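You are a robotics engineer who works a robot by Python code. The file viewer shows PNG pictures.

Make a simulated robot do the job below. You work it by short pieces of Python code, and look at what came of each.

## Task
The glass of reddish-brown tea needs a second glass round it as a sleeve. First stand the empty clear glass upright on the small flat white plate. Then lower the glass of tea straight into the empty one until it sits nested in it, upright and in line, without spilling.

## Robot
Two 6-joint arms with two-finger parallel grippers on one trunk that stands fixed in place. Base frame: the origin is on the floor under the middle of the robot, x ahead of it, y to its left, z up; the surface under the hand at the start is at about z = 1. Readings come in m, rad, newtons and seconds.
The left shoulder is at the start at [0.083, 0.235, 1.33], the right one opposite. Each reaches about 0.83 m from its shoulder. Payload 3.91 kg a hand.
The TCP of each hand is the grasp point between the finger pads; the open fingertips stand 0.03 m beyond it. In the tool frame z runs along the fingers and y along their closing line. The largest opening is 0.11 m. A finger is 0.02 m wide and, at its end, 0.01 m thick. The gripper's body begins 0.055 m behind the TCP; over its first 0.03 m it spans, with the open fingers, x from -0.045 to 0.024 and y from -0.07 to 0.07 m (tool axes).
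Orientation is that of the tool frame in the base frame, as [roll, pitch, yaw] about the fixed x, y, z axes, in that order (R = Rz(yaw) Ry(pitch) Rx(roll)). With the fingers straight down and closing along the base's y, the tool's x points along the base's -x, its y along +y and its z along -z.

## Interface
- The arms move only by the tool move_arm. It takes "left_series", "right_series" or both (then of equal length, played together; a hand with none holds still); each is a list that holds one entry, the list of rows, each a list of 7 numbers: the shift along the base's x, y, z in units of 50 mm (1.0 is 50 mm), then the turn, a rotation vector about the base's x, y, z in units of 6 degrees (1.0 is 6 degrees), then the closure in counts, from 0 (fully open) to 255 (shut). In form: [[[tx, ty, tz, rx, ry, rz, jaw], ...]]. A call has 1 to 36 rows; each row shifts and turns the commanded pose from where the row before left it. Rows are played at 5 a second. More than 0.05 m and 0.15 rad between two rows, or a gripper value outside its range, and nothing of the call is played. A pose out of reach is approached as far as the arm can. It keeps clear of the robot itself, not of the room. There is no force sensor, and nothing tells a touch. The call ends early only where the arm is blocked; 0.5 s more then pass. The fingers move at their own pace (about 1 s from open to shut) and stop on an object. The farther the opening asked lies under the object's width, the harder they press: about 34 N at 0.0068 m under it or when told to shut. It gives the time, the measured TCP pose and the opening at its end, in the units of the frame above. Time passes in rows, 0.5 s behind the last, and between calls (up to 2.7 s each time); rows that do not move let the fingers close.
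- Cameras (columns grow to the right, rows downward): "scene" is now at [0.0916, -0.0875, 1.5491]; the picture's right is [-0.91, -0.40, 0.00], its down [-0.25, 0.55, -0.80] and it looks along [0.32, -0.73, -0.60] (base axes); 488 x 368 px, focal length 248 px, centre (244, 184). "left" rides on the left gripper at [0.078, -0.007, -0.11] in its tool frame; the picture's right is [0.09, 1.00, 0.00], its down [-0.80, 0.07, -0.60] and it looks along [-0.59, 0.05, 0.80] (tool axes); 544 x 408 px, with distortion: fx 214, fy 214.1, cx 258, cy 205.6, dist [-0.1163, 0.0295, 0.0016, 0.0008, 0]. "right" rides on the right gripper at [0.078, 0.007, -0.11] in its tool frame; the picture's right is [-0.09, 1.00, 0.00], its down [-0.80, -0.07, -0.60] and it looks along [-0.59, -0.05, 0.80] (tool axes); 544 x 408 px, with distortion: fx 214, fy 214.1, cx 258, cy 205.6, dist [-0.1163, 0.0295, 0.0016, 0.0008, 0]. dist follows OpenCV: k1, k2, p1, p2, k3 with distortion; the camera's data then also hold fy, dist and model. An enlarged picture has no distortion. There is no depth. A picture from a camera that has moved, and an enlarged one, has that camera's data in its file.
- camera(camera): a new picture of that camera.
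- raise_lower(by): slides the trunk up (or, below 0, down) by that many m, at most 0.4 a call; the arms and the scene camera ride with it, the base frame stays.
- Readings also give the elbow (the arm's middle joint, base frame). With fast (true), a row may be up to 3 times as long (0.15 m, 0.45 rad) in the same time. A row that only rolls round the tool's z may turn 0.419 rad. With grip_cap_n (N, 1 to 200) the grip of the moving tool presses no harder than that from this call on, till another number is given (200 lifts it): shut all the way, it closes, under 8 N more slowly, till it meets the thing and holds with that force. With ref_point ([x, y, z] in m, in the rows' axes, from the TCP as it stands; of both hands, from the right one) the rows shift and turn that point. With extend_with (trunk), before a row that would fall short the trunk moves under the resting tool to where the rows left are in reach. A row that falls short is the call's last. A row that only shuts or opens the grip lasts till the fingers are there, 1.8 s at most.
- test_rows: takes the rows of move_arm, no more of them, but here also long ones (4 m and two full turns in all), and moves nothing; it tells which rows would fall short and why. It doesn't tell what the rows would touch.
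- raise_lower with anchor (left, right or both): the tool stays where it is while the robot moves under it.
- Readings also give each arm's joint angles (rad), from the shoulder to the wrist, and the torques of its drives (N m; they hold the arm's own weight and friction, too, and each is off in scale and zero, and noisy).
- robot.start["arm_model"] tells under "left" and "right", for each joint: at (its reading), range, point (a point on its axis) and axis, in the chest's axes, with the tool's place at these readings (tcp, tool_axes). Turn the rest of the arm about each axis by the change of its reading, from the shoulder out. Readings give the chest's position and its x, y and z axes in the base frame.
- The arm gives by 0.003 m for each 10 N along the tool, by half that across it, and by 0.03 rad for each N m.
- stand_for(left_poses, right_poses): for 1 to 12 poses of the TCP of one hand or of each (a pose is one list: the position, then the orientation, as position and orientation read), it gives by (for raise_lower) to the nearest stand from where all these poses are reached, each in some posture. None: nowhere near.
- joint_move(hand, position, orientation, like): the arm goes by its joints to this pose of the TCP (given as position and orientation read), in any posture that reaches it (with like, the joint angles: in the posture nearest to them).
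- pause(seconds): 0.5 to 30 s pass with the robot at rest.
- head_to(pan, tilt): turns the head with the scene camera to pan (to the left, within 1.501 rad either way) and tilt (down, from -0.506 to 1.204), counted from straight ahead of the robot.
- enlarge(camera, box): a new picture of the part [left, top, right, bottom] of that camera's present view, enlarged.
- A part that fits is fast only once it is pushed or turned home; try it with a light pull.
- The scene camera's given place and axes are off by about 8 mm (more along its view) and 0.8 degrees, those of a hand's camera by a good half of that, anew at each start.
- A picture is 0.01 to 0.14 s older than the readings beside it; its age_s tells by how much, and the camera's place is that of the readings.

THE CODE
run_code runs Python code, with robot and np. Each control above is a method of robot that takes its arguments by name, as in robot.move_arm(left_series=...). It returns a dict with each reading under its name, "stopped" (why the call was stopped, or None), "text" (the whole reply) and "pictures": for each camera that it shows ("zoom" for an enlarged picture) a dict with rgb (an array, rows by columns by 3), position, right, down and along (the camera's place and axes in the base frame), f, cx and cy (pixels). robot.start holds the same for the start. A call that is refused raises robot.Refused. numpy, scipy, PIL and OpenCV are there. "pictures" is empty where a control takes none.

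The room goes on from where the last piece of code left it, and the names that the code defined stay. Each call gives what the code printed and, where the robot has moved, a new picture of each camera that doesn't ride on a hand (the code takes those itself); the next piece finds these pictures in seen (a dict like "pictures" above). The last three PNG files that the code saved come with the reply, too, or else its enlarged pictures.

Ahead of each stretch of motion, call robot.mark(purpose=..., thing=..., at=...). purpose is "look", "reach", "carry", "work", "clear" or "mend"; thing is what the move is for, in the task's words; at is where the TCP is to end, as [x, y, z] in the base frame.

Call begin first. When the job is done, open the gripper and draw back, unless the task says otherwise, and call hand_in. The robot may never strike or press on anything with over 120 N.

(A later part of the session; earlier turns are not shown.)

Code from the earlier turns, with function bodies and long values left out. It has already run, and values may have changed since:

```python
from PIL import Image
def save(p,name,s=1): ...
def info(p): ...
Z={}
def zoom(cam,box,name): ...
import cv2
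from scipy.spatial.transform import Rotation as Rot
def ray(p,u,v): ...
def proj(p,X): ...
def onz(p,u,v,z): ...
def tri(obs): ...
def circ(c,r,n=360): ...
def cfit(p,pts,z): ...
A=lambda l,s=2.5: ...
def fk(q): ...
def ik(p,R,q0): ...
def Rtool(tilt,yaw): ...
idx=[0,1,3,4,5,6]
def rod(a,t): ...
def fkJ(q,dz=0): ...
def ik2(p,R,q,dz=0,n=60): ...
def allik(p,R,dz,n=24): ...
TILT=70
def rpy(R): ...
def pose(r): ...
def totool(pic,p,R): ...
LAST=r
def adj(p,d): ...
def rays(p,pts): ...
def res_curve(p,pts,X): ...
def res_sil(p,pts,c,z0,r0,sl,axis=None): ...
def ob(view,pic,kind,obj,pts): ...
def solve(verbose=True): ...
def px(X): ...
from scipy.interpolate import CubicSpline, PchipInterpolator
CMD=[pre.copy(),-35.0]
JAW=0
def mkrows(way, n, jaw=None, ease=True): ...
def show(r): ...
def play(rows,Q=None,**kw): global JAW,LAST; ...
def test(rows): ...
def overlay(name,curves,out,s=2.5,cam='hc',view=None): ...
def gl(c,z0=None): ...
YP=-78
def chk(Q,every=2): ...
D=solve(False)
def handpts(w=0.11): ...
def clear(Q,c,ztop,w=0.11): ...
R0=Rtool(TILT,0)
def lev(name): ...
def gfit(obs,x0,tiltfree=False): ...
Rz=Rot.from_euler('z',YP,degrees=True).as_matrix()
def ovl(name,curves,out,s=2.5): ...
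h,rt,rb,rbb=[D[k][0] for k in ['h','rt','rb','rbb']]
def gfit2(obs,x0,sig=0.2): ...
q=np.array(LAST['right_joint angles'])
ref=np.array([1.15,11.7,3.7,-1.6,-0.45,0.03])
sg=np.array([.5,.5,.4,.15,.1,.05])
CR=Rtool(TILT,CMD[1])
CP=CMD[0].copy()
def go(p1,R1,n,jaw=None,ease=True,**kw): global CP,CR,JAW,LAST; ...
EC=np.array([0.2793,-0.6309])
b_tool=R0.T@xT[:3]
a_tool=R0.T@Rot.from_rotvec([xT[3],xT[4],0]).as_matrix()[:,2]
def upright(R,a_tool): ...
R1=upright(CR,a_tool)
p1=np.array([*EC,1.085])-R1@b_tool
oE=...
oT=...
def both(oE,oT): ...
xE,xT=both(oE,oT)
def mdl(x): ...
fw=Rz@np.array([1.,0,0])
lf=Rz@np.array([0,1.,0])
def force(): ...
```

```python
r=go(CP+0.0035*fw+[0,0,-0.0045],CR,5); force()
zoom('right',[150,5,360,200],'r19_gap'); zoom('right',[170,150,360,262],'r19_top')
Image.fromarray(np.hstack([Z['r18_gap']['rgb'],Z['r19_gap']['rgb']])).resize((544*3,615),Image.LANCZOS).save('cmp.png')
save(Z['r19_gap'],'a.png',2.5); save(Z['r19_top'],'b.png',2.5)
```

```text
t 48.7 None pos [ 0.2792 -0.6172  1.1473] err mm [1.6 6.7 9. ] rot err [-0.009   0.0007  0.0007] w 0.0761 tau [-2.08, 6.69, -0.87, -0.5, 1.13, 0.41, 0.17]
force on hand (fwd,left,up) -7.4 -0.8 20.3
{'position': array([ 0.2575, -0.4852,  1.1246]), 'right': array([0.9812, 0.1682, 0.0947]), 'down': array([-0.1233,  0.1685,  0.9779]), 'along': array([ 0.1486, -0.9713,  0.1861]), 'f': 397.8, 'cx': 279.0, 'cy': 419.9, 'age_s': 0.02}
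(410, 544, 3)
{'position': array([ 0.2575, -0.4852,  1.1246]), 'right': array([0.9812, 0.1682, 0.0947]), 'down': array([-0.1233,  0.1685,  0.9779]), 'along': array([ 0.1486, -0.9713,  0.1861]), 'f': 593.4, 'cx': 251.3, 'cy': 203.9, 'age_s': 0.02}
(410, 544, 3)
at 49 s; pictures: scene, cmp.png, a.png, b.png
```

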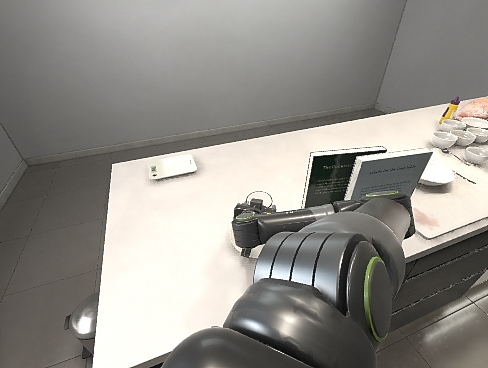

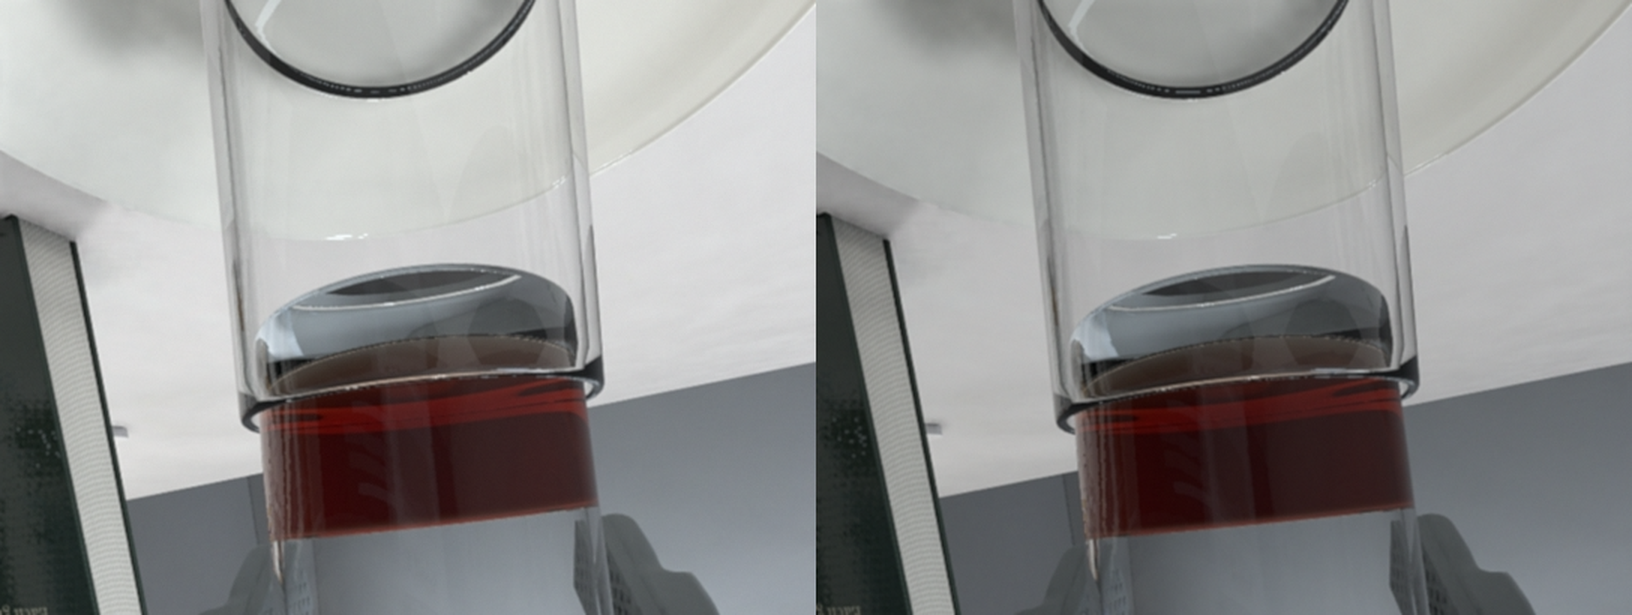

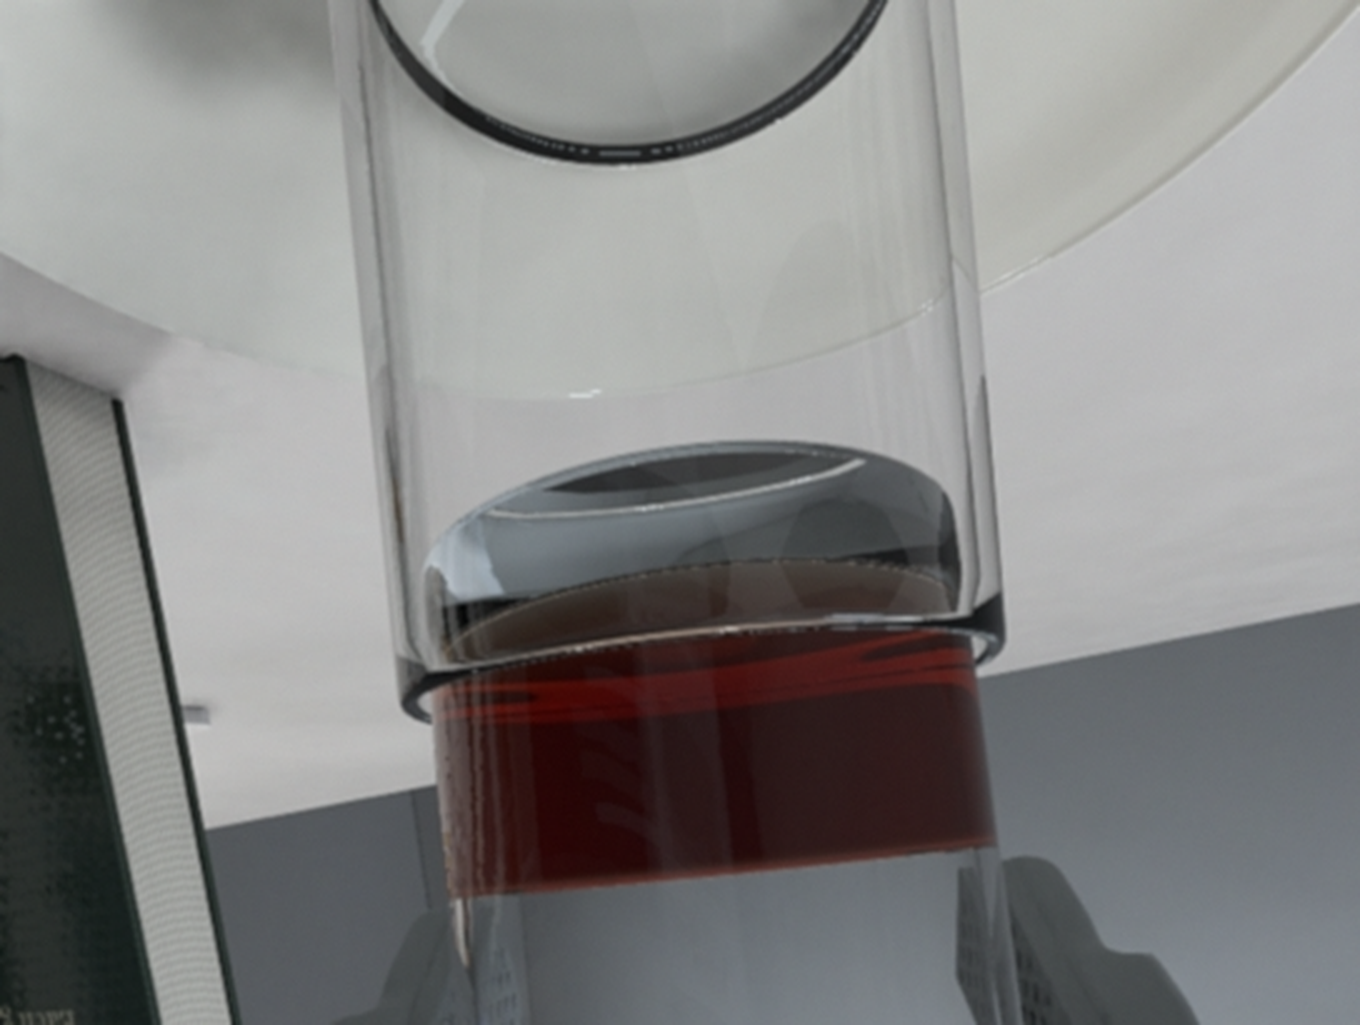

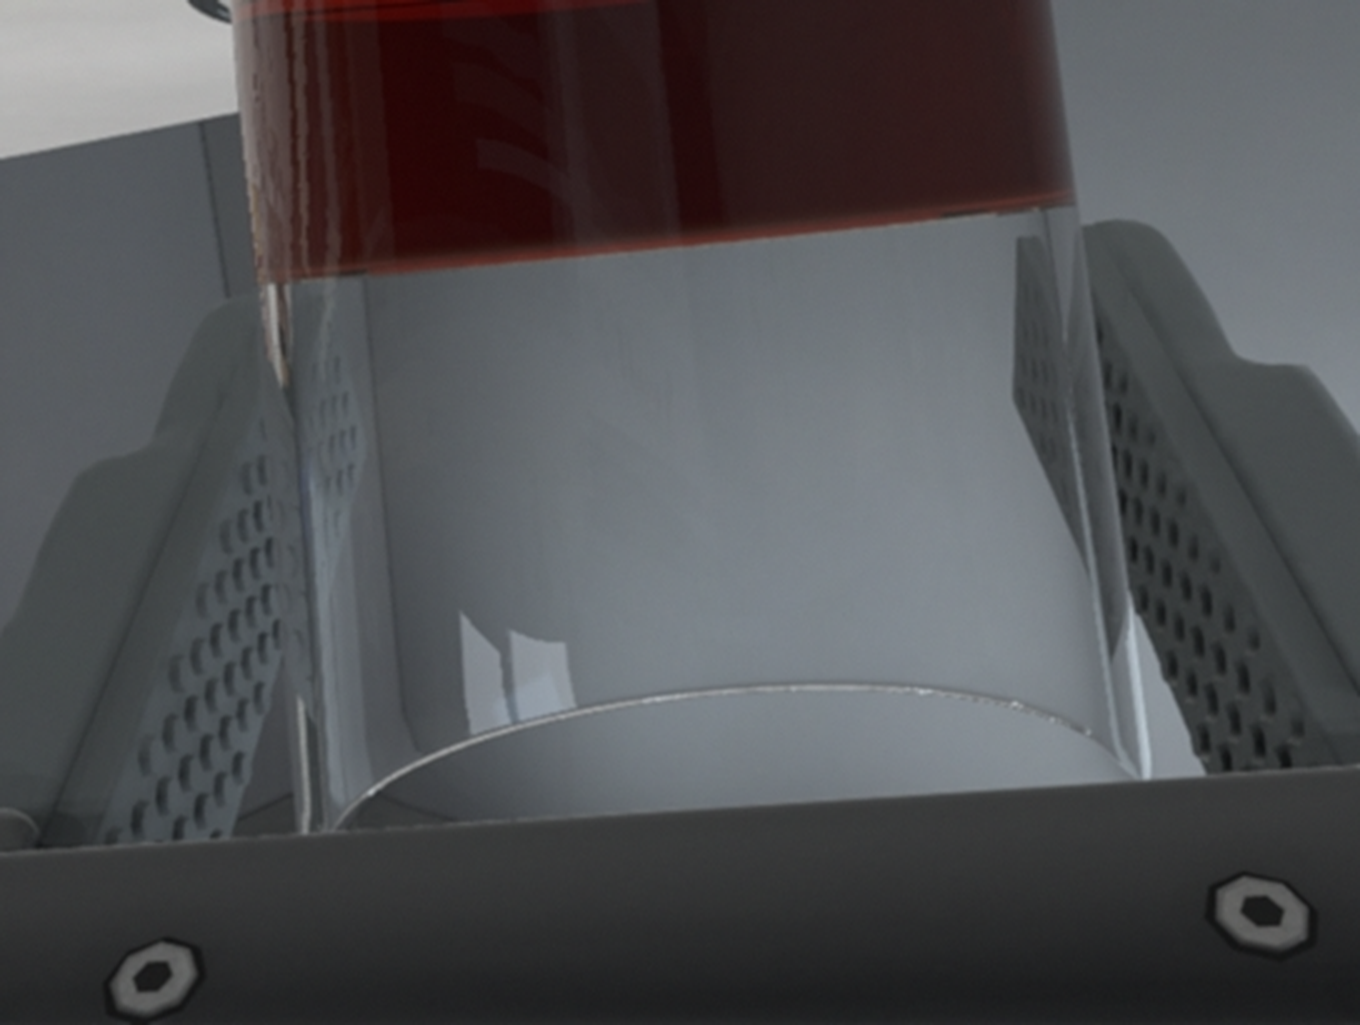

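```python
def rock(deg,dp=np.zeros(3),n=7,axis=None,C=None):
    axis=fw if axis is None else axis
    C=np.array([0.2795,-0.630,1.09]) if C is None else C
    Q_=Rot.from_rotvec(axis*np.radians(deg)).as_matrix(); pm=pose(LAST)[0]
    return go(CP+(Q_-np.eye(3))@(pm-C)+dp,Q_@CR,n)
r=rock(4,-0.001*fw+[0,0,0.0015]); force()   # + about forward: top goes to the right
def look(k,prev):
    zoom('right',[150,5,360,200],f'r{k}_gap'); zoom('right',[170,150,360,262],f'r{k}_top')
    Image.fromarray(np.hstack([Z[f'r{prev}_gap']['rgb'],Z[f'r{k}_gap']['rgb']])).resize((544*3,615),Image.LANCZOS).save('cmp.png')
    save(Z[f'r{k}_gap'],'a.png',2.5); save(Z[f'r{k}_top'],'b.png',2.5)
look(20,19)
```

```text
t 50.4 None pos [ 0.2731 -0.6188  1.1467] err mm [-0.4  5.   6.8] rot err [-0.0136  0.0085  0.001 ] w 0.0762 tau [-2.55, 6.97, -0.95, 0.7, 1.28, 0.52, 0.37]
force on hand (fwd,left,up) -3.9 -0.6 19.5
{'position': array([ 0.2547, -0.4871,  1.1243]), 'right': array([0.9734, 0.1689, 0.1551]), 'down': array([-0.1816,  0.1553,  0.971 ]), 'along': array([ 0.1399, -0.9733,  0.1819]), 'f': 397.8, 'cx': 279.0, 'cy': 419.9, 'age_s': 0.024}
(410, 544, 3)
{'position': array([ 0.2547, -0.4871,  1.1243]), 'right': array([0.9734, 0.1689, 0.1551]), 'down': array([-0.1816,  0.1553,  0.971 ]), 'along': array([ 0.1399, -0.9733,  0.1819]), 'f': 593.4, 'cx': 251.3, 'cy': 203.9, 'age_s': 0.024}
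(410, 544, 3)
at 50 s; pictures: scene, cmp.png, a.png, b.png
```

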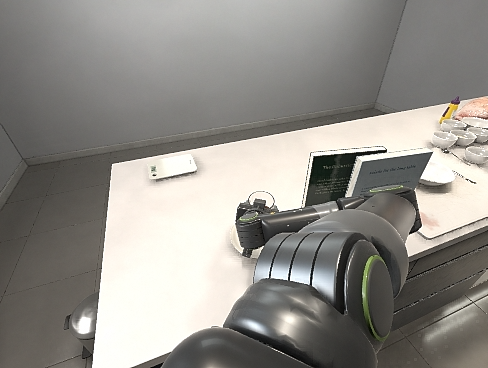

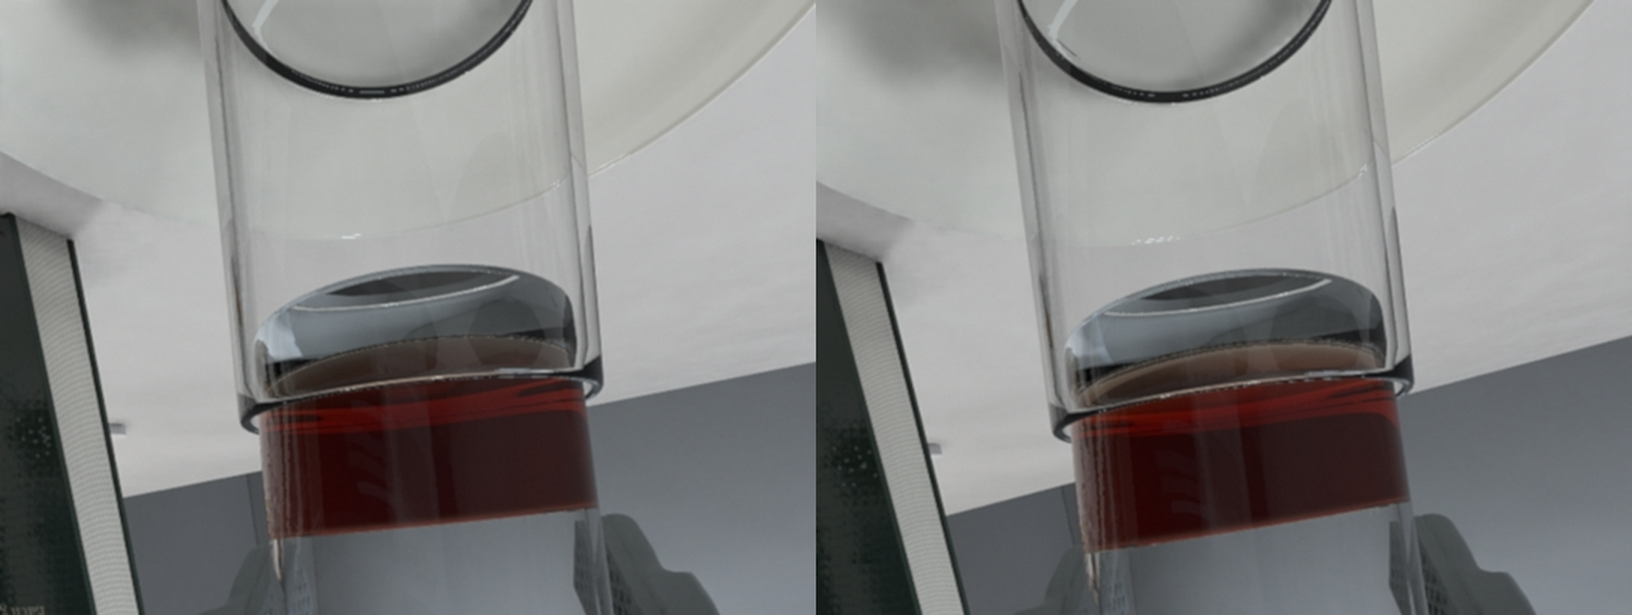

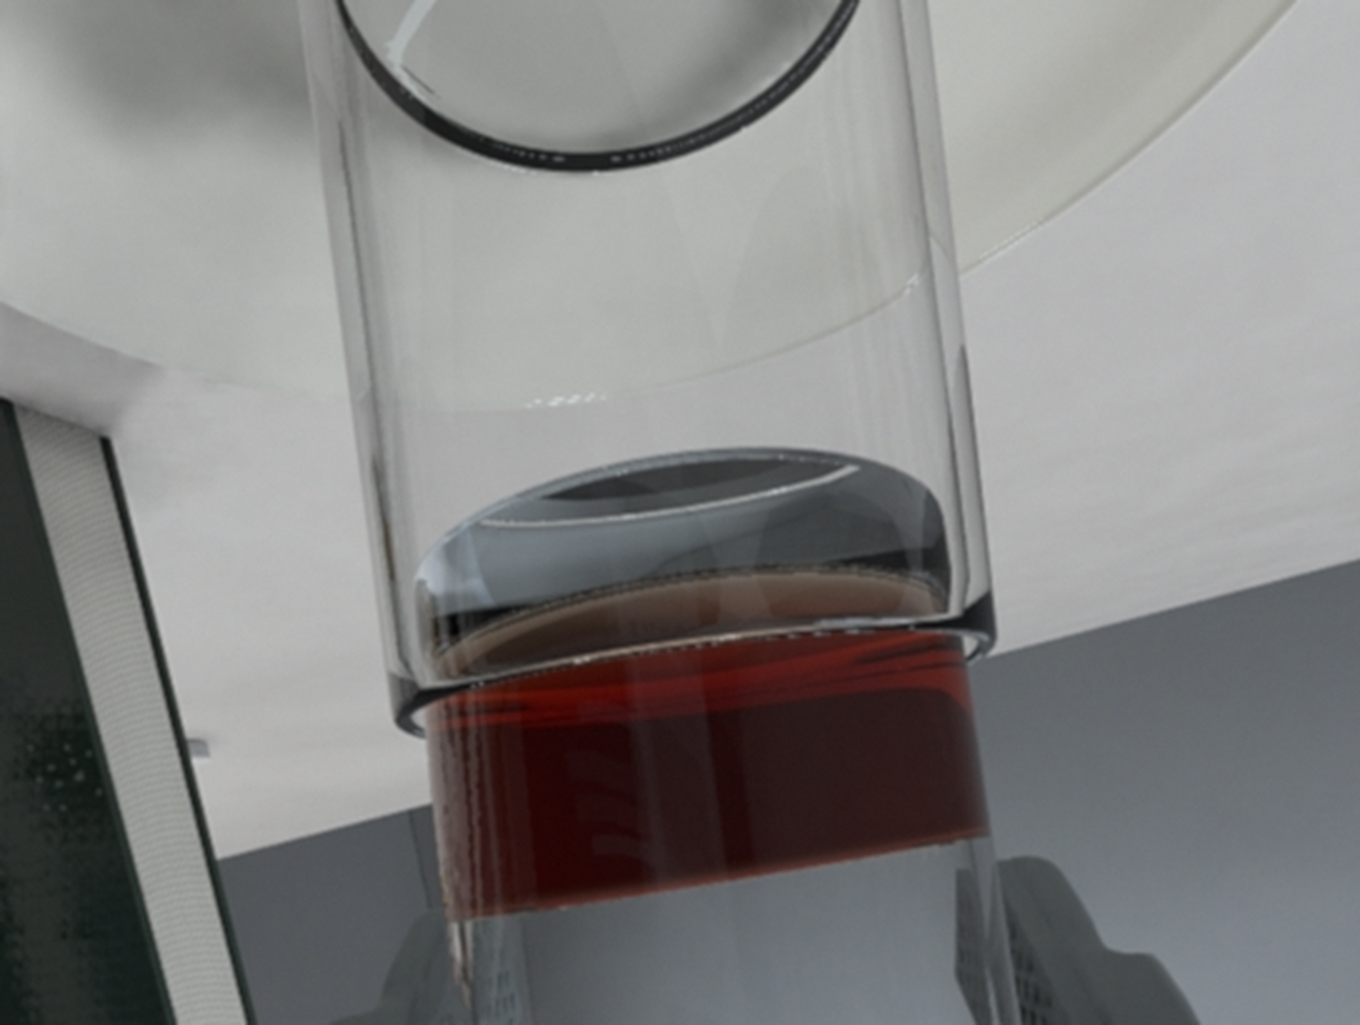

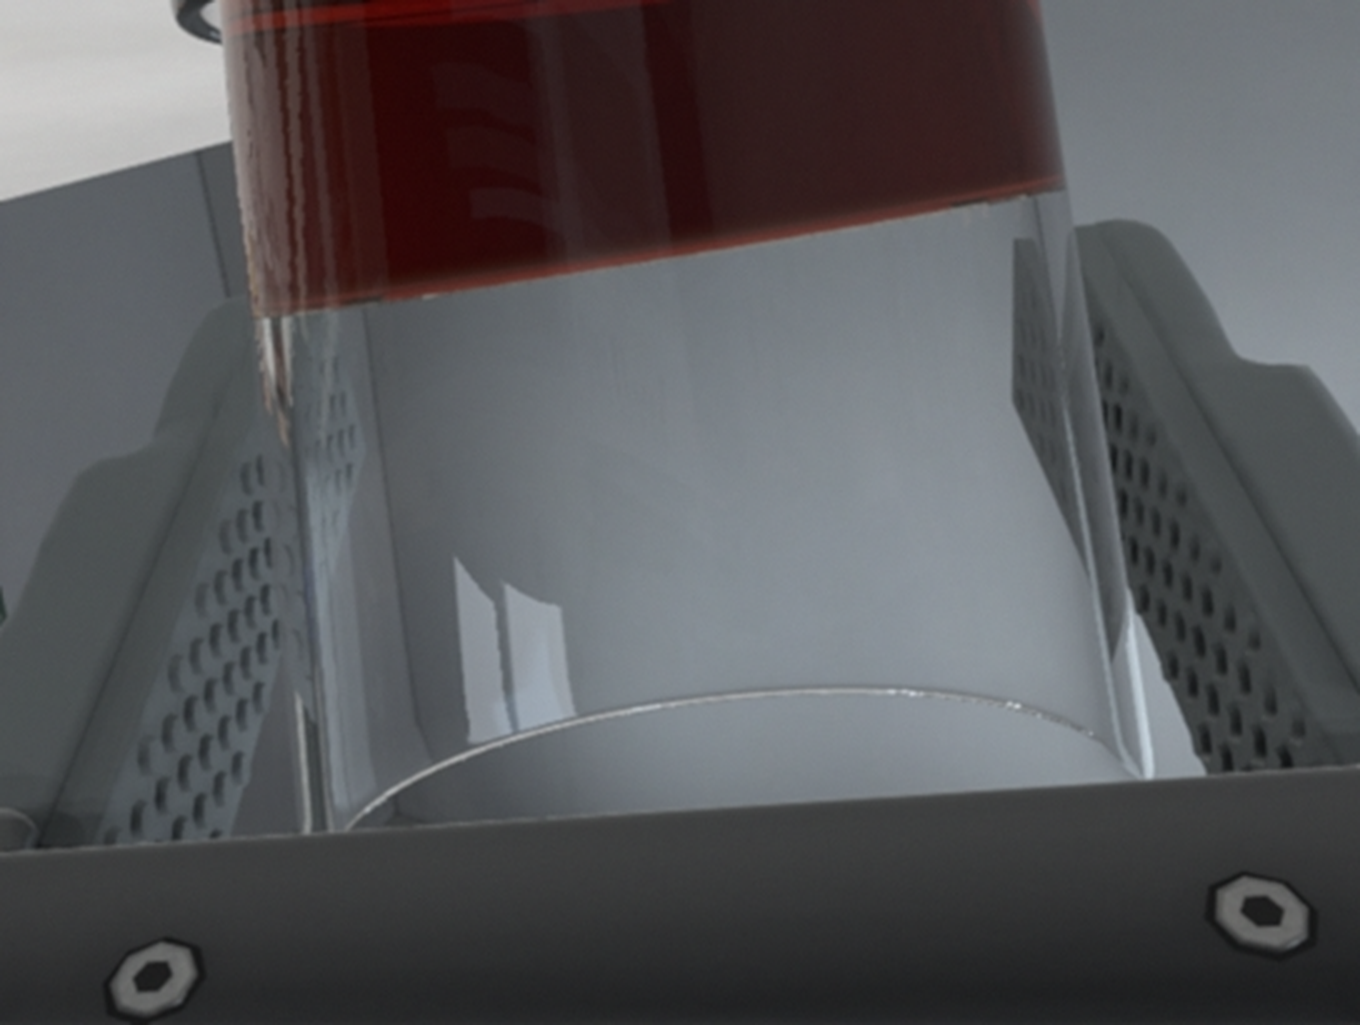

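```python
oE=[('r20_gap','sil',A([(299,10),(325,220),(355,440),(392,705),(928,10),(960,272),(980,470),(996,620)])),
    ('r20_gap','rim',A([(398,725),(424,737),(994,643),(969,661),(560,667),(700,641),(850,624)]))]
oT=[('r20_top','sil',A([(221,45),(232,142),(252,310),(303,825),(1041,20),(1064,185),(1132,600),(1155,770)])),
    ('r20_gap','sil',A([(427,745),(433,802),(968,670),(988,832)])),
    ('r20_gap','base',A([(550,480),(650,455),(750,446),(850,456)])),
    ('r20_top','farrim',A([(400,783),(520,729),(660,700),(800,690),(930,692),(1020,706)]))]
xE,xT=both(oE,oT)
ovl('r20_gap',[(X,(0,255,0)) for X in mdl(xE)]+[(X,(255,255,0)) for X in mdl(xT)],'o1.png')
ovl('r20_top',[(X,(255,255,0)) for X in mdl(xT)],'o2.png')
for th in (75,79,83):
    for z in (1.21,1.17): print(th,z,ik2(np.array([0.275,-0.64,z]),Rtool(th,-78),np.array(LAST['right_joint angles']),0.109))
```

```text
base [  23.3   -6.  -137.9] top [ 17.8  -1.9 -46.5] tilt deg [-2.55 -3.45] sd [0.61 0.27 0.21] [0.23 0.3 ] rms 0.5
base [ 20.9  -3.1 -61.3] top [ 3.3  1.2 28.5] tilt deg [ -2.71 -11.1 ] sd [0.51 0.16 0.12] [0.16 0.34] rms 0.75
E base [ 0.2798 -0.6276  1.0072] top [ 0.2776 -0.6314  1.0987] axis [-0.024  -0.0413  0.9989]
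T base [ 0.2779 -0.6331  1.0836] top [ 0.2734 -0.6249  1.1747] axis [-0.049   0.0897  0.9948]
tea in sleeve: offset mm [ 2.2 -0.6] depth 15.0 lean deg (fwd,left) [-7.6  0.2]
75 1.21 (array([-0.5966,  1.3049,  0.    ,  2.1822, -0.1714, -1.7192,  1.9788]), np.float64(8.545787721914166e-08))
75 1.17 (array([-0.5334,  1.0839,  0.    ,  2.0978, -0.3455, -1.6323,  1.8333]), np.float64(2.566718918707895e-08))
79 1.21 (array([-0.5692,  1.2151,  0.    ,  2.1651, -0.3084, -1.7254,  1.9006]), np.float64(1.2516964576458764e-07))
79 1.17 (array([-0.5187,  1.0182,  0.    ,  2.0753, -0.4672, -1.6215,  1.7961]), np.float64(1.7823975201271027e-07))
83 1.21 (array([-0.5485,  1.1373,  0.    ,  2.1431, -0.4392, -1.7163,  1.8408]), np.float64(1.3933856214306257e-07))
83 1.17 (array([-0.5061,  0.9594,  0.    ,  2.0483, -0.5842, -1.6033,  1.7717]), np.float64(1.0157576172398208e-06))
at 50 s; pictures: o1.png, o2.png
```

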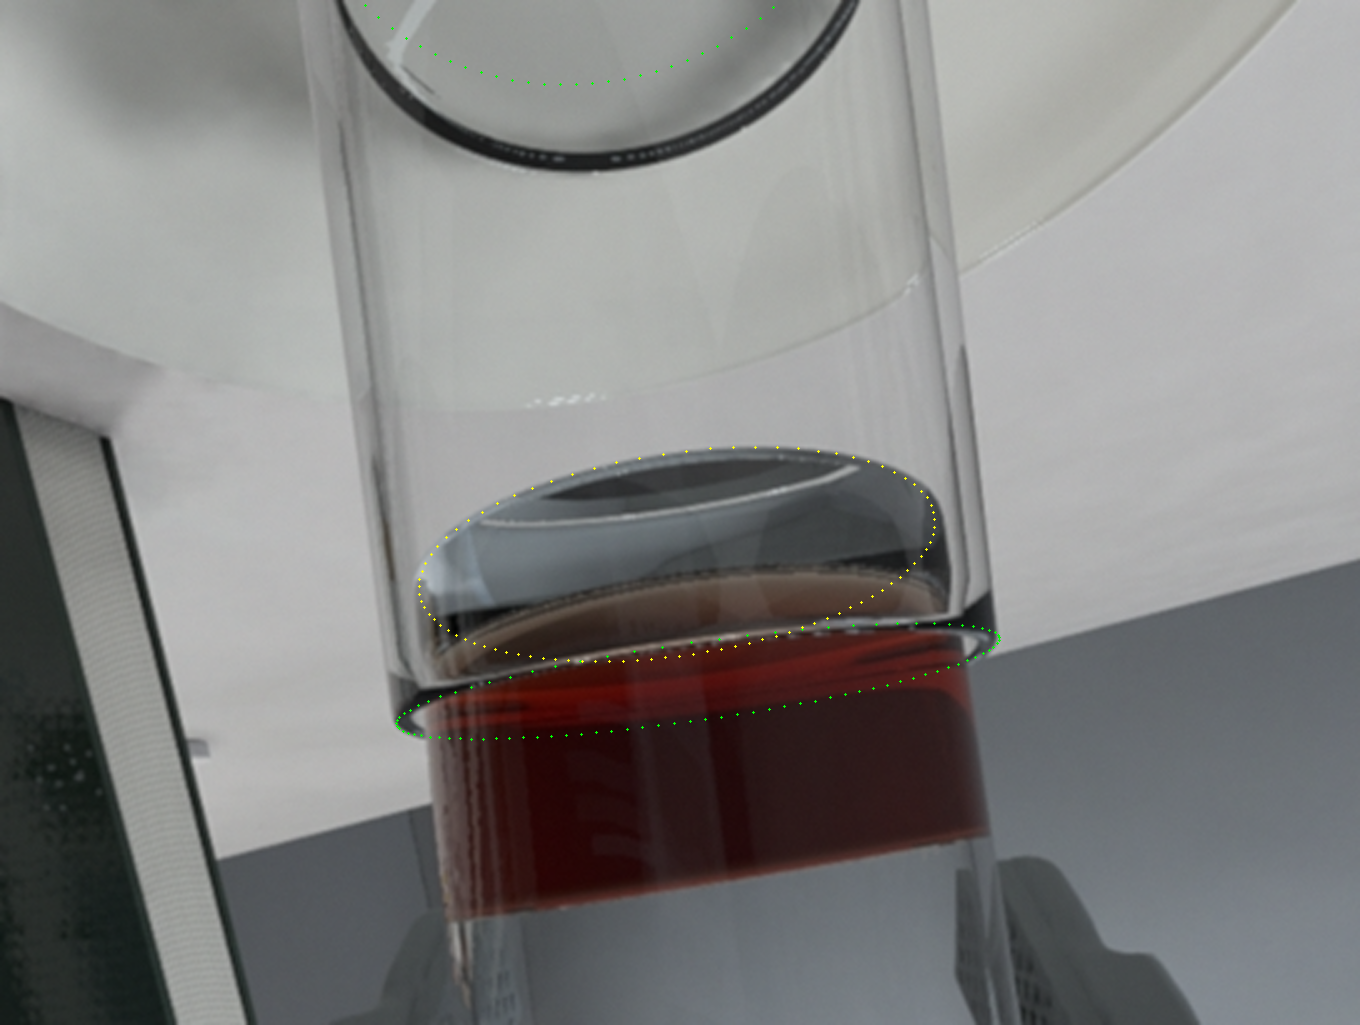

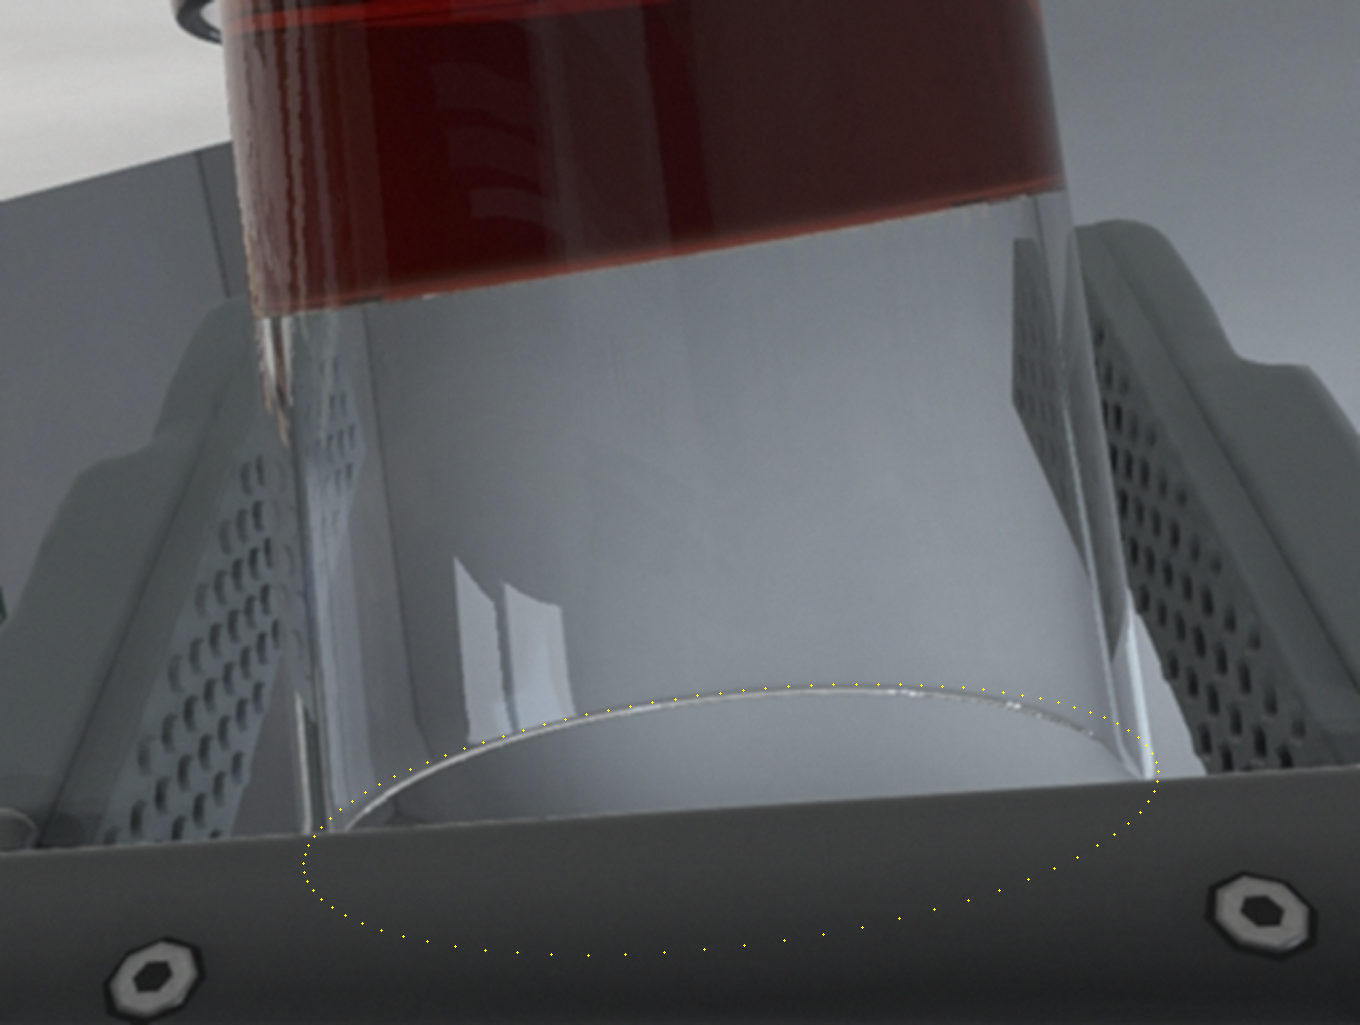

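```python
p,R=pose(LAST); L2W=R@R0.T
aE=L2W@Rot.from_rotvec([xE[3],xE[4],0]).as_matrix()[:,2]; bE=p+L2W@xE[:3]
hd=np.array([aE[0],aE[1],0]); hd/=np.linalg.norm(hd); Fp=bE+0.034*hd; Fp[2]=1.0059
ax=np.cross(aE,[0,0,1]); Q_=Rot.from_rotvec(ax).as_matrix()
p1=Fp+Q_@(p-Fp); R1=Q_@R
print(p1,CP,np.degrees(Rot.from_matrix(R1@CR.T).as_rotvec()))
r=go(p1+[0,0,-0.001],R1,7); force()
r=go(CP,CR,1,jaw=0)
look(21,20)
zoom('scene',[225,180,295,235],'s21')
save(Z['r21_gap'],'a.png',2.5); save(Z['r21_top'],'b.png',2.5); save(Z['s21'],'c.png',2)
```

```text
[ 0.2765 -0.613   1.1447] [ 0.2735 -0.6238  1.1399] [-3.1447  1.8631  0.059 ]
t 52.4 None pos [ 0.2778 -0.6128  1.1459] err mm [1.3 0.2 2.2] rot err [ 0.0011  0.0009 -0.0009] w 0.0762 tau [-1.06, 8.85, -0.9, 3.31, -0.33, -0.15, 0.03]
force on hand (fwd,left,up) 2.4 0.3 7.1
t 54.1 None pos [ 0.2759 -0.6138  1.1437] err mm [-0.6 -0.8 -0. ] rot err [0.     0.0015 0.0003] w 0.1099 tau [0.69, 10.27, -0.89, 3.0, -0.95, -0.19, 0.05]
{'position': array([ 0.2566, -0.4835,  1.1142]), 'right': array([0.977 , 0.1747, 0.1222]), 'down': array([-0.1565,  0.198 ,  0.9676]), 'along': array([ 0.1448, -0.9645,  0.2208]), 'f': 397.8, 'cx': 279.0, 'cy': 419.9, 'age_s': 0.033}
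(410, 544, 3)
{'position': array([ 0.2566, -0.4835,  1.1142]), 'right': array([0.977 , 0.1747, 0.1222]), 'down': array([-0.1565,  0.198 ,  0.9676]), 'along': array([ 0.1448, -0.9645,  0.2208]), 'f': 593.4, 'cx': 251.3, 'cy': 203.9, 'age_s': 0.033}
(410, 544, 3)
{'position': array([ 0.0909, -0.0883,  1.6572]), 'right': array([-0.9144, -0.4049,  0.001 ]), 'down': array([-0.245 ,  0.5513, -0.7976]), 'along': array([ 0.3223, -0.7295, -0.6032]), 'f': 1662.8, 'cx': 136.9, 'cy': 26.8, 'age_s': 0.031}
(368, 488, 3)
at 54 s; pictures: scene, a.png, b.png, c.png
```

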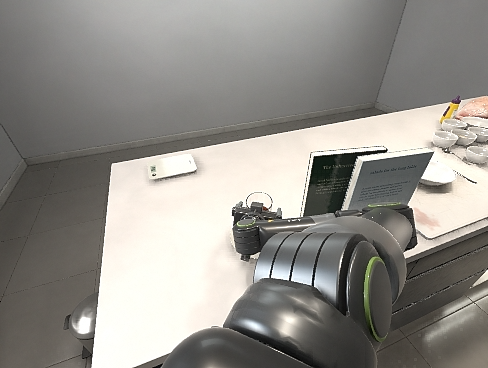

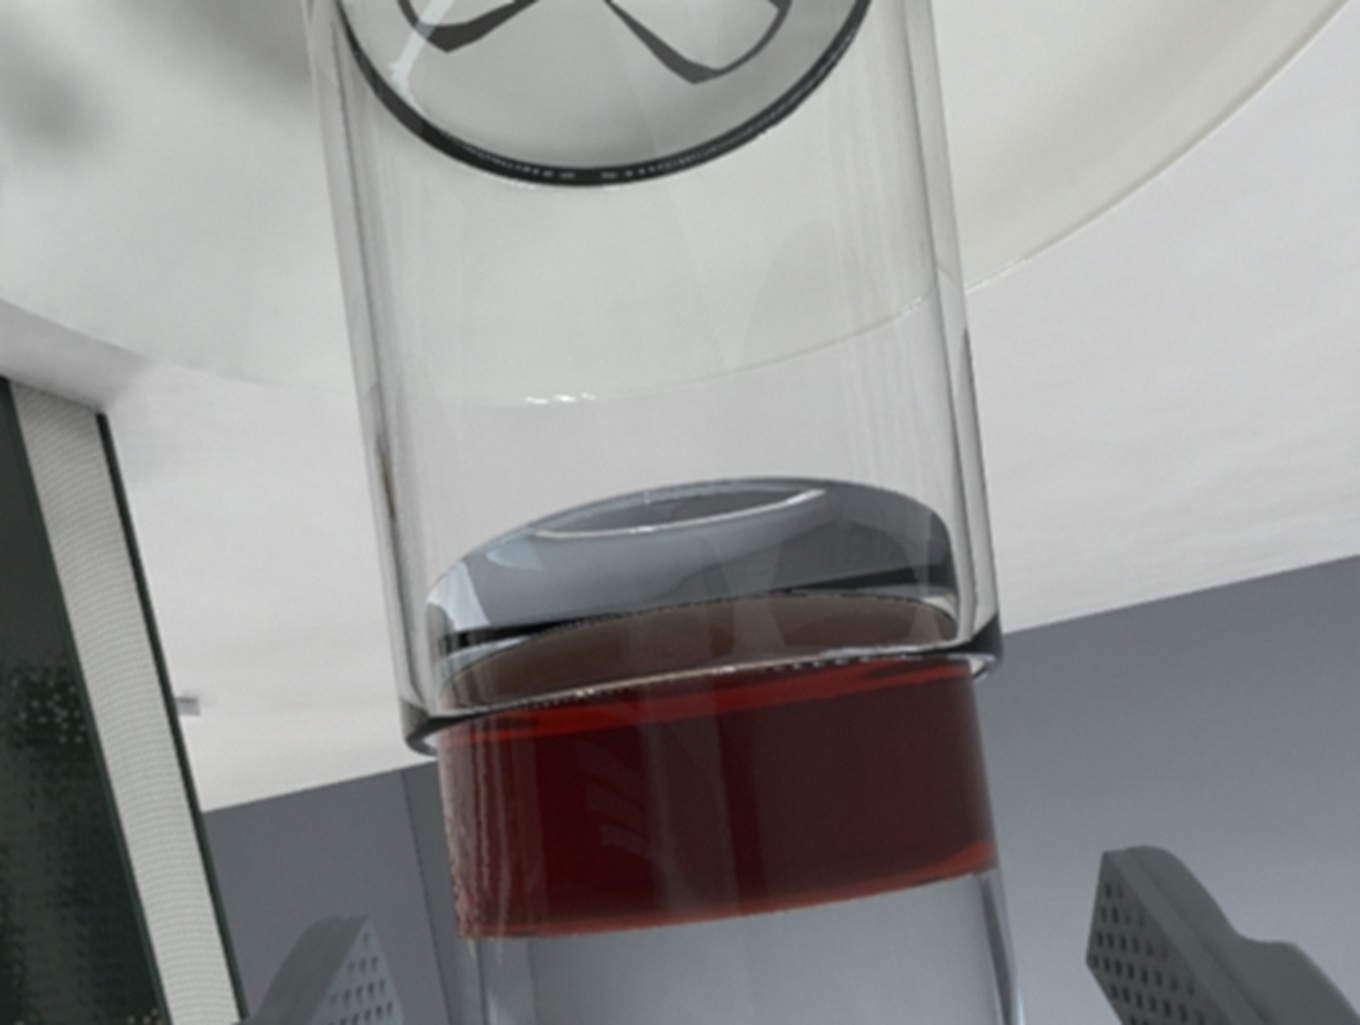

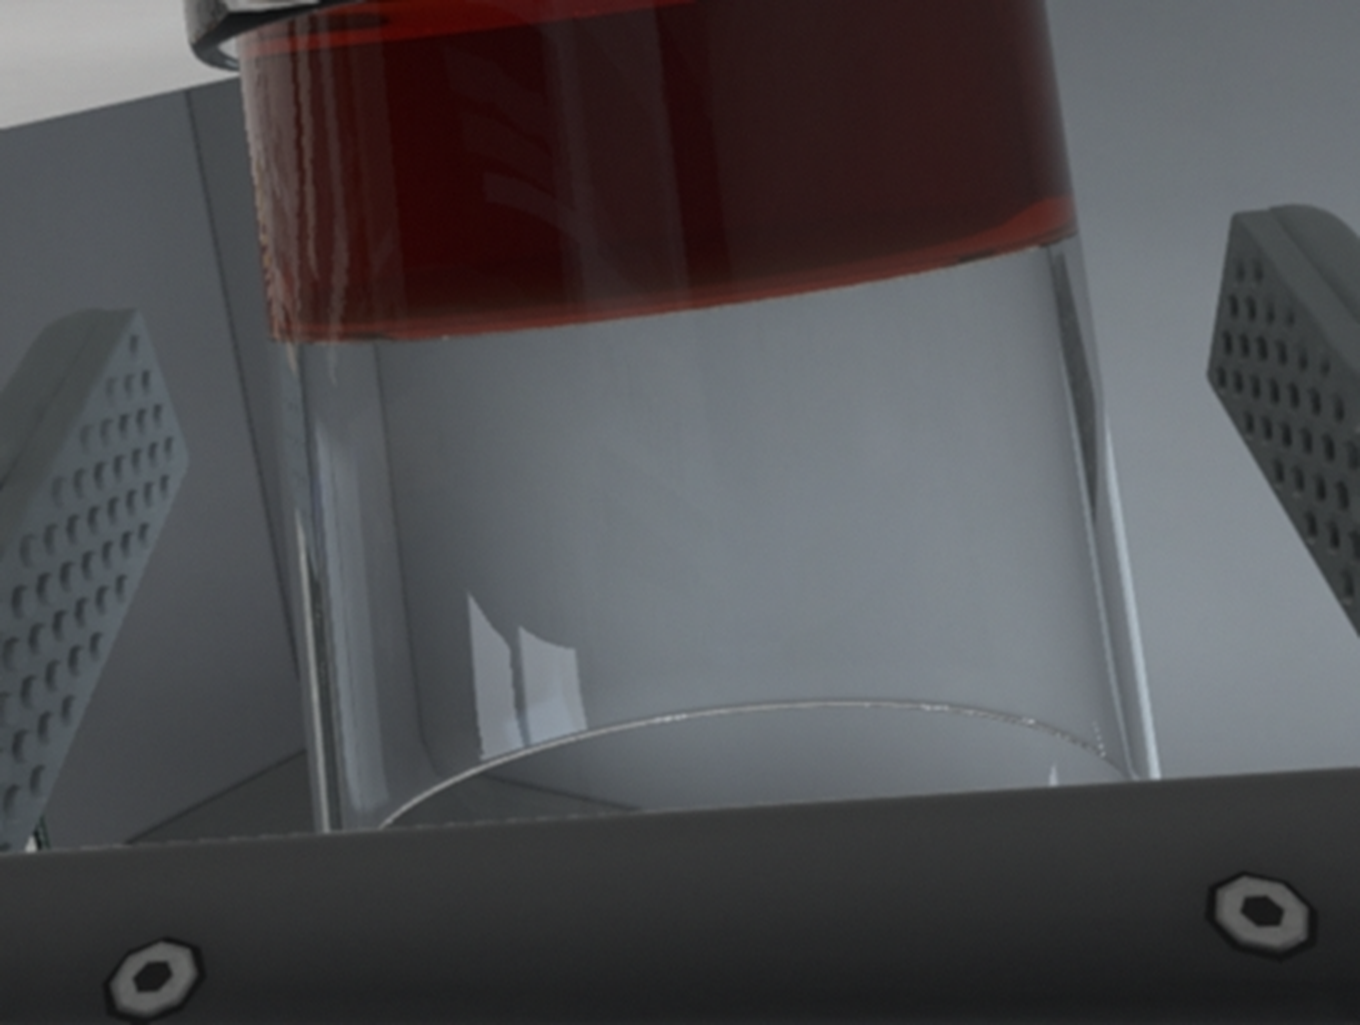

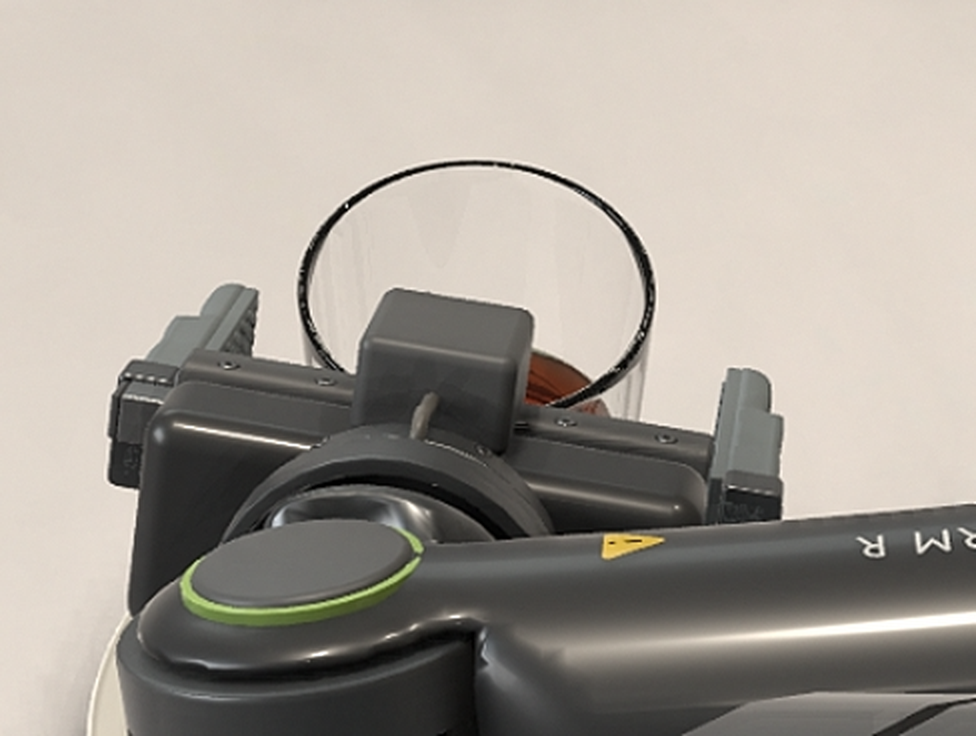

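```python
oE=[('r21_gap','sil',A([(302,10),(329,220),(362,450),(403,725),(931,10),(966,292),(986,490),(1002,640)])),
    ('r21_gap','rim',A([(410,746),(436,755),(999,665),(975,680),(560,700),(700,674),(850,654)]))]
oT=[('r21_top','sil',A([(240,80),(254,200),(274,335),(317,825),(1048,20),(1077,230),(1110,440),(1160,770)])),
    ('r21_gap','sil',A([(438,765),(448,850),(975,690),(998,862)])),
    ('r21_gap','base',A([(550,512),(650,486),(750,476),(850,484)])),
    ('r21_top','farrim',A([(440,788),(520,752),(660,718),(800,703),(930,706),(1020,722)]))]
xE,xT=both(oE,oT)
p,R=pose(LAST); L2W=R@R0.T
AxT=L2W@Rot.from_rotvec([xT[3],xT[4],0]).as_matrix(); bT=p+L2W@xT[:3]
rim=circ([0,0,h],rt-0.0012,180)@AxT.T+bT; P=rim[rim[:,2].argmax()]; print('high',P,'low',rim[rim[:,2].argmin()])
bE=p+L2W@xE[:3]; print('P rel. sleeve axis',(P-bE)@fw,(P-bE)@lf)
Rq=Rtool(78.5,YP); cp=np.array([0.01,0,0.018])
TP=P-Rq@cp; print('TCP at touch',TP)
wall=np.vstack([circ([0,0,z],rb+(rt-rb)*z/h,72)@AxT.T+bT for z in np.linspace(0.02,h,25)])
from scipy.spatial import cKDTree
tree=cKDTree(wall)
from scipy.spatial.transform import Slerp
def path(way,n):
    Ps=np.array([CP]+[w[0] for w in way]); Rs=Rot.from_matrix([CR]+[w[1] for w in way])
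    s=np.r_[0,np.cumsum(np.linalg.norm(np.diff(Ps,axis=0),axis=1)+1e-6)]; s/=s[-1]
    u=(1-np.cos(np.pi*np.linspace(0,1,n+1)))/2
    return PchipInterpolator(s,Ps)(u),Slerp(s,Rs)(np.clip(u,0,1)).as_matrix()
def run(Ps,Rs,jaws,**kw):
    global CP,CR,LAST,JAW
    rows=[[float(x) for x in (*((Ps[i+1]-Ps[i])/0.05),*(np.degrees(Rot.from_matrix(Rs[i+1]@Rs[i].T).as_rotvec())/6),jaws[i])] for i in range(len(Ps)-1)]
    r=robot.move_arm(right_series=[rows],**kw); LAST=r; JAW=jaws[-1]; CP=Ps[-1].copy(); CR=Rs[-1].copy()
    p,R=pose(r); print('t',r['time_s'],r['stopped'],'pos',p,'err mm',((p-CP)*1000).round(1),'rot err',Rot.from_matrix(R@CR.T).as_rotvec().round(4),'w',r['right_grip_width'],'tau',r['right_joint torques'])
    return r
way=[(CP+[0,0,0.042]+0.002*fw,Rtool(73,YP)),(TP-0.008*fw+[0,0,0.016],Rtool(78,YP)),(TP+[0,0,0.012],Rq)]
Ps,Rs=path(way,12)
for a,b in zip(Ps,Rs): print(a.round(3),round(tree.query(handpts(0.11)@b.T+a)[0].min(),4),round(tree.query(handpts(0.0)@b.T+a)[0].min(),4),round(min(tree.query(handpts(w)@b.T+a)[0].min() for w in (0.02,0.04,0.06,0.08)),4))
```

```text
base [  22.7   -5.6 -135.2] top [ 17.8  -1.  -43.8] tilt deg [-2.85 -3.06] sd [0.58 0.24 0.2 ] [0.19 0.3 ] rms 0.55
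base [ 21.6  -2.  -58.7] top [ 4.1  2.2 31.1] tilt deg [ -2.64 -11.02] sd [0.5  0.16 0.12] [0.17 0.34] rms 0.84
E base [ 0.2793 -0.6279  1.0073] top [ 0.28   -0.6284  1.0989] axis [ 0.0081 -0.0055  1.    ]
T base [ 0.2803 -0.6313  1.0837] top [ 0.278  -0.6195  1.1745] axis [-0.0247  0.1291  0.9913]
tea in sleeve: offset mm [ 3.  -0.3] depth 15.1 lean deg (fwd,left) [-7.9 -0.2]
high [ 0.2847 -0.6573  1.1796] low [ 0.2706 -0.5818  1.1694]
P rel. sleeve axis 0.029874218557837975 -0.0007531425564564173
TCP at touch [ 0.2815 -0.642   1.193 ]
[ 0.276 -0.613  1.144] 0.0158 0.0007 0.0007
[ 0.276 -0.613  1.145] 0.0157 0.0005 0.0005
[ 0.276 -0.613  1.15 ] 0.0155 0.0008 0.0008
[ 0.276 -0.613  1.157] 0.0152 0.0013 0.0003
[ 0.277 -0.613  1.165] 0.0149 0.0007 0.0005
[ 0.277 -0.614  1.175] 0.015 0.0055 0.0004
[ 0.277 -0.615  1.185] 0.0151 0.0117 0.0012
[ 0.277 -0.618  1.195] 0.0168 0.012 0.0011
[ 0.278 -0.625  1.204] 0.0224 0.0091 0.0082
[ 0.279 -0.632  1.209] 0.0268 0.0126 0.0128
[ 0.28  -0.637  1.208] 0.0267 0.0137 0.0138
[ 0.281 -0.641  1.206] 0.0237 0.0123 0.0126
[ 0.281 -0.642  1.205] 0.0224 0.0115 0.0117
at 54 s; pictures: none, as the robot has not moved
```

```python
robot.mark(purpose='mend',thing='glass of reddish-brown tea',at=TP.tolist())
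Ps=np.vstack([Ps,Ps[-1:],Ps[-1:]]); Rs=np.concatenate([Rs,Rs[-1:],Rs[-1:]])
r=run(Ps,Rs,[0]*8+[255]*6)
ref=np.array(r['right_joint torques'])[idx]
P22=robot.camera(camera='right')['pictures']['right']; save(P22,'right22.png',2)
zoom('right',[170,130,360,262],'r22_top'); 
zoom('scene',[225,170,295,225],'s22'); save(Z['s22'],'c.png',2)
p_=adj(Z['r22_top'],D['hc']); im=cv2.resize(p_['rgb'],None,fx=2.5,fy=2.5,interpolation=cv2.INTER_CUBIC).copy()
for u,v in proj(p_,rim)*2.5: cv2.circle(im,(int(u),int(v)),1,(0,255,0),-1)
u,v=proj(p_,P)[0]*2.5; cv2.circle(im,(int(u),int(v)),5,(255,0,0),1)
pp,RR=pose(r); u,v=proj(p_,pp+RR@cp)[0]*2.5; cv2.circle(im,(int(u),int(v)),5,(255,255,0),1)
Image.fromarray(im).save('b.png')
```

```text
t 57.2 None pos [ 0.2818 -0.6417  1.2051] err mm [0.3 0.3 0.1] rot err [0.0028 0.0017 0.0003] w 0.0 tau [1.24, 10.6, -0.91, 1.92, -0.98, -0.26, 0.0]
{'position': array([ 0.2632, -0.5203,  1.1505]), 'right': array([0.9783, 0.1884, 0.0868]), 'down': array([-0.1567,  0.3968,  0.9044]), 'along': array([ 0.1359, -0.8983,  0.4177]), 'f': 589.2, 'cx': 251.3, 'cy': 233.2, 'age_s': 0.04}
(410, 544, 3)
{'position': array([ 0.0911, -0.0886,  1.6571]), 'right': array([-0.9144, -0.4049,  0.0011]), 'down': array([-0.2451,  0.5514, -0.7975]), 'along': array([ 0.3223, -0.7294, -0.6034]), 'f': 1662.8, 'cx': 136.9, 'cy': 93.7, 'age_s': 0.038}
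(368, 488, 3)
at 57 s; pictures: scene, s22.png, c.png, b.png
```

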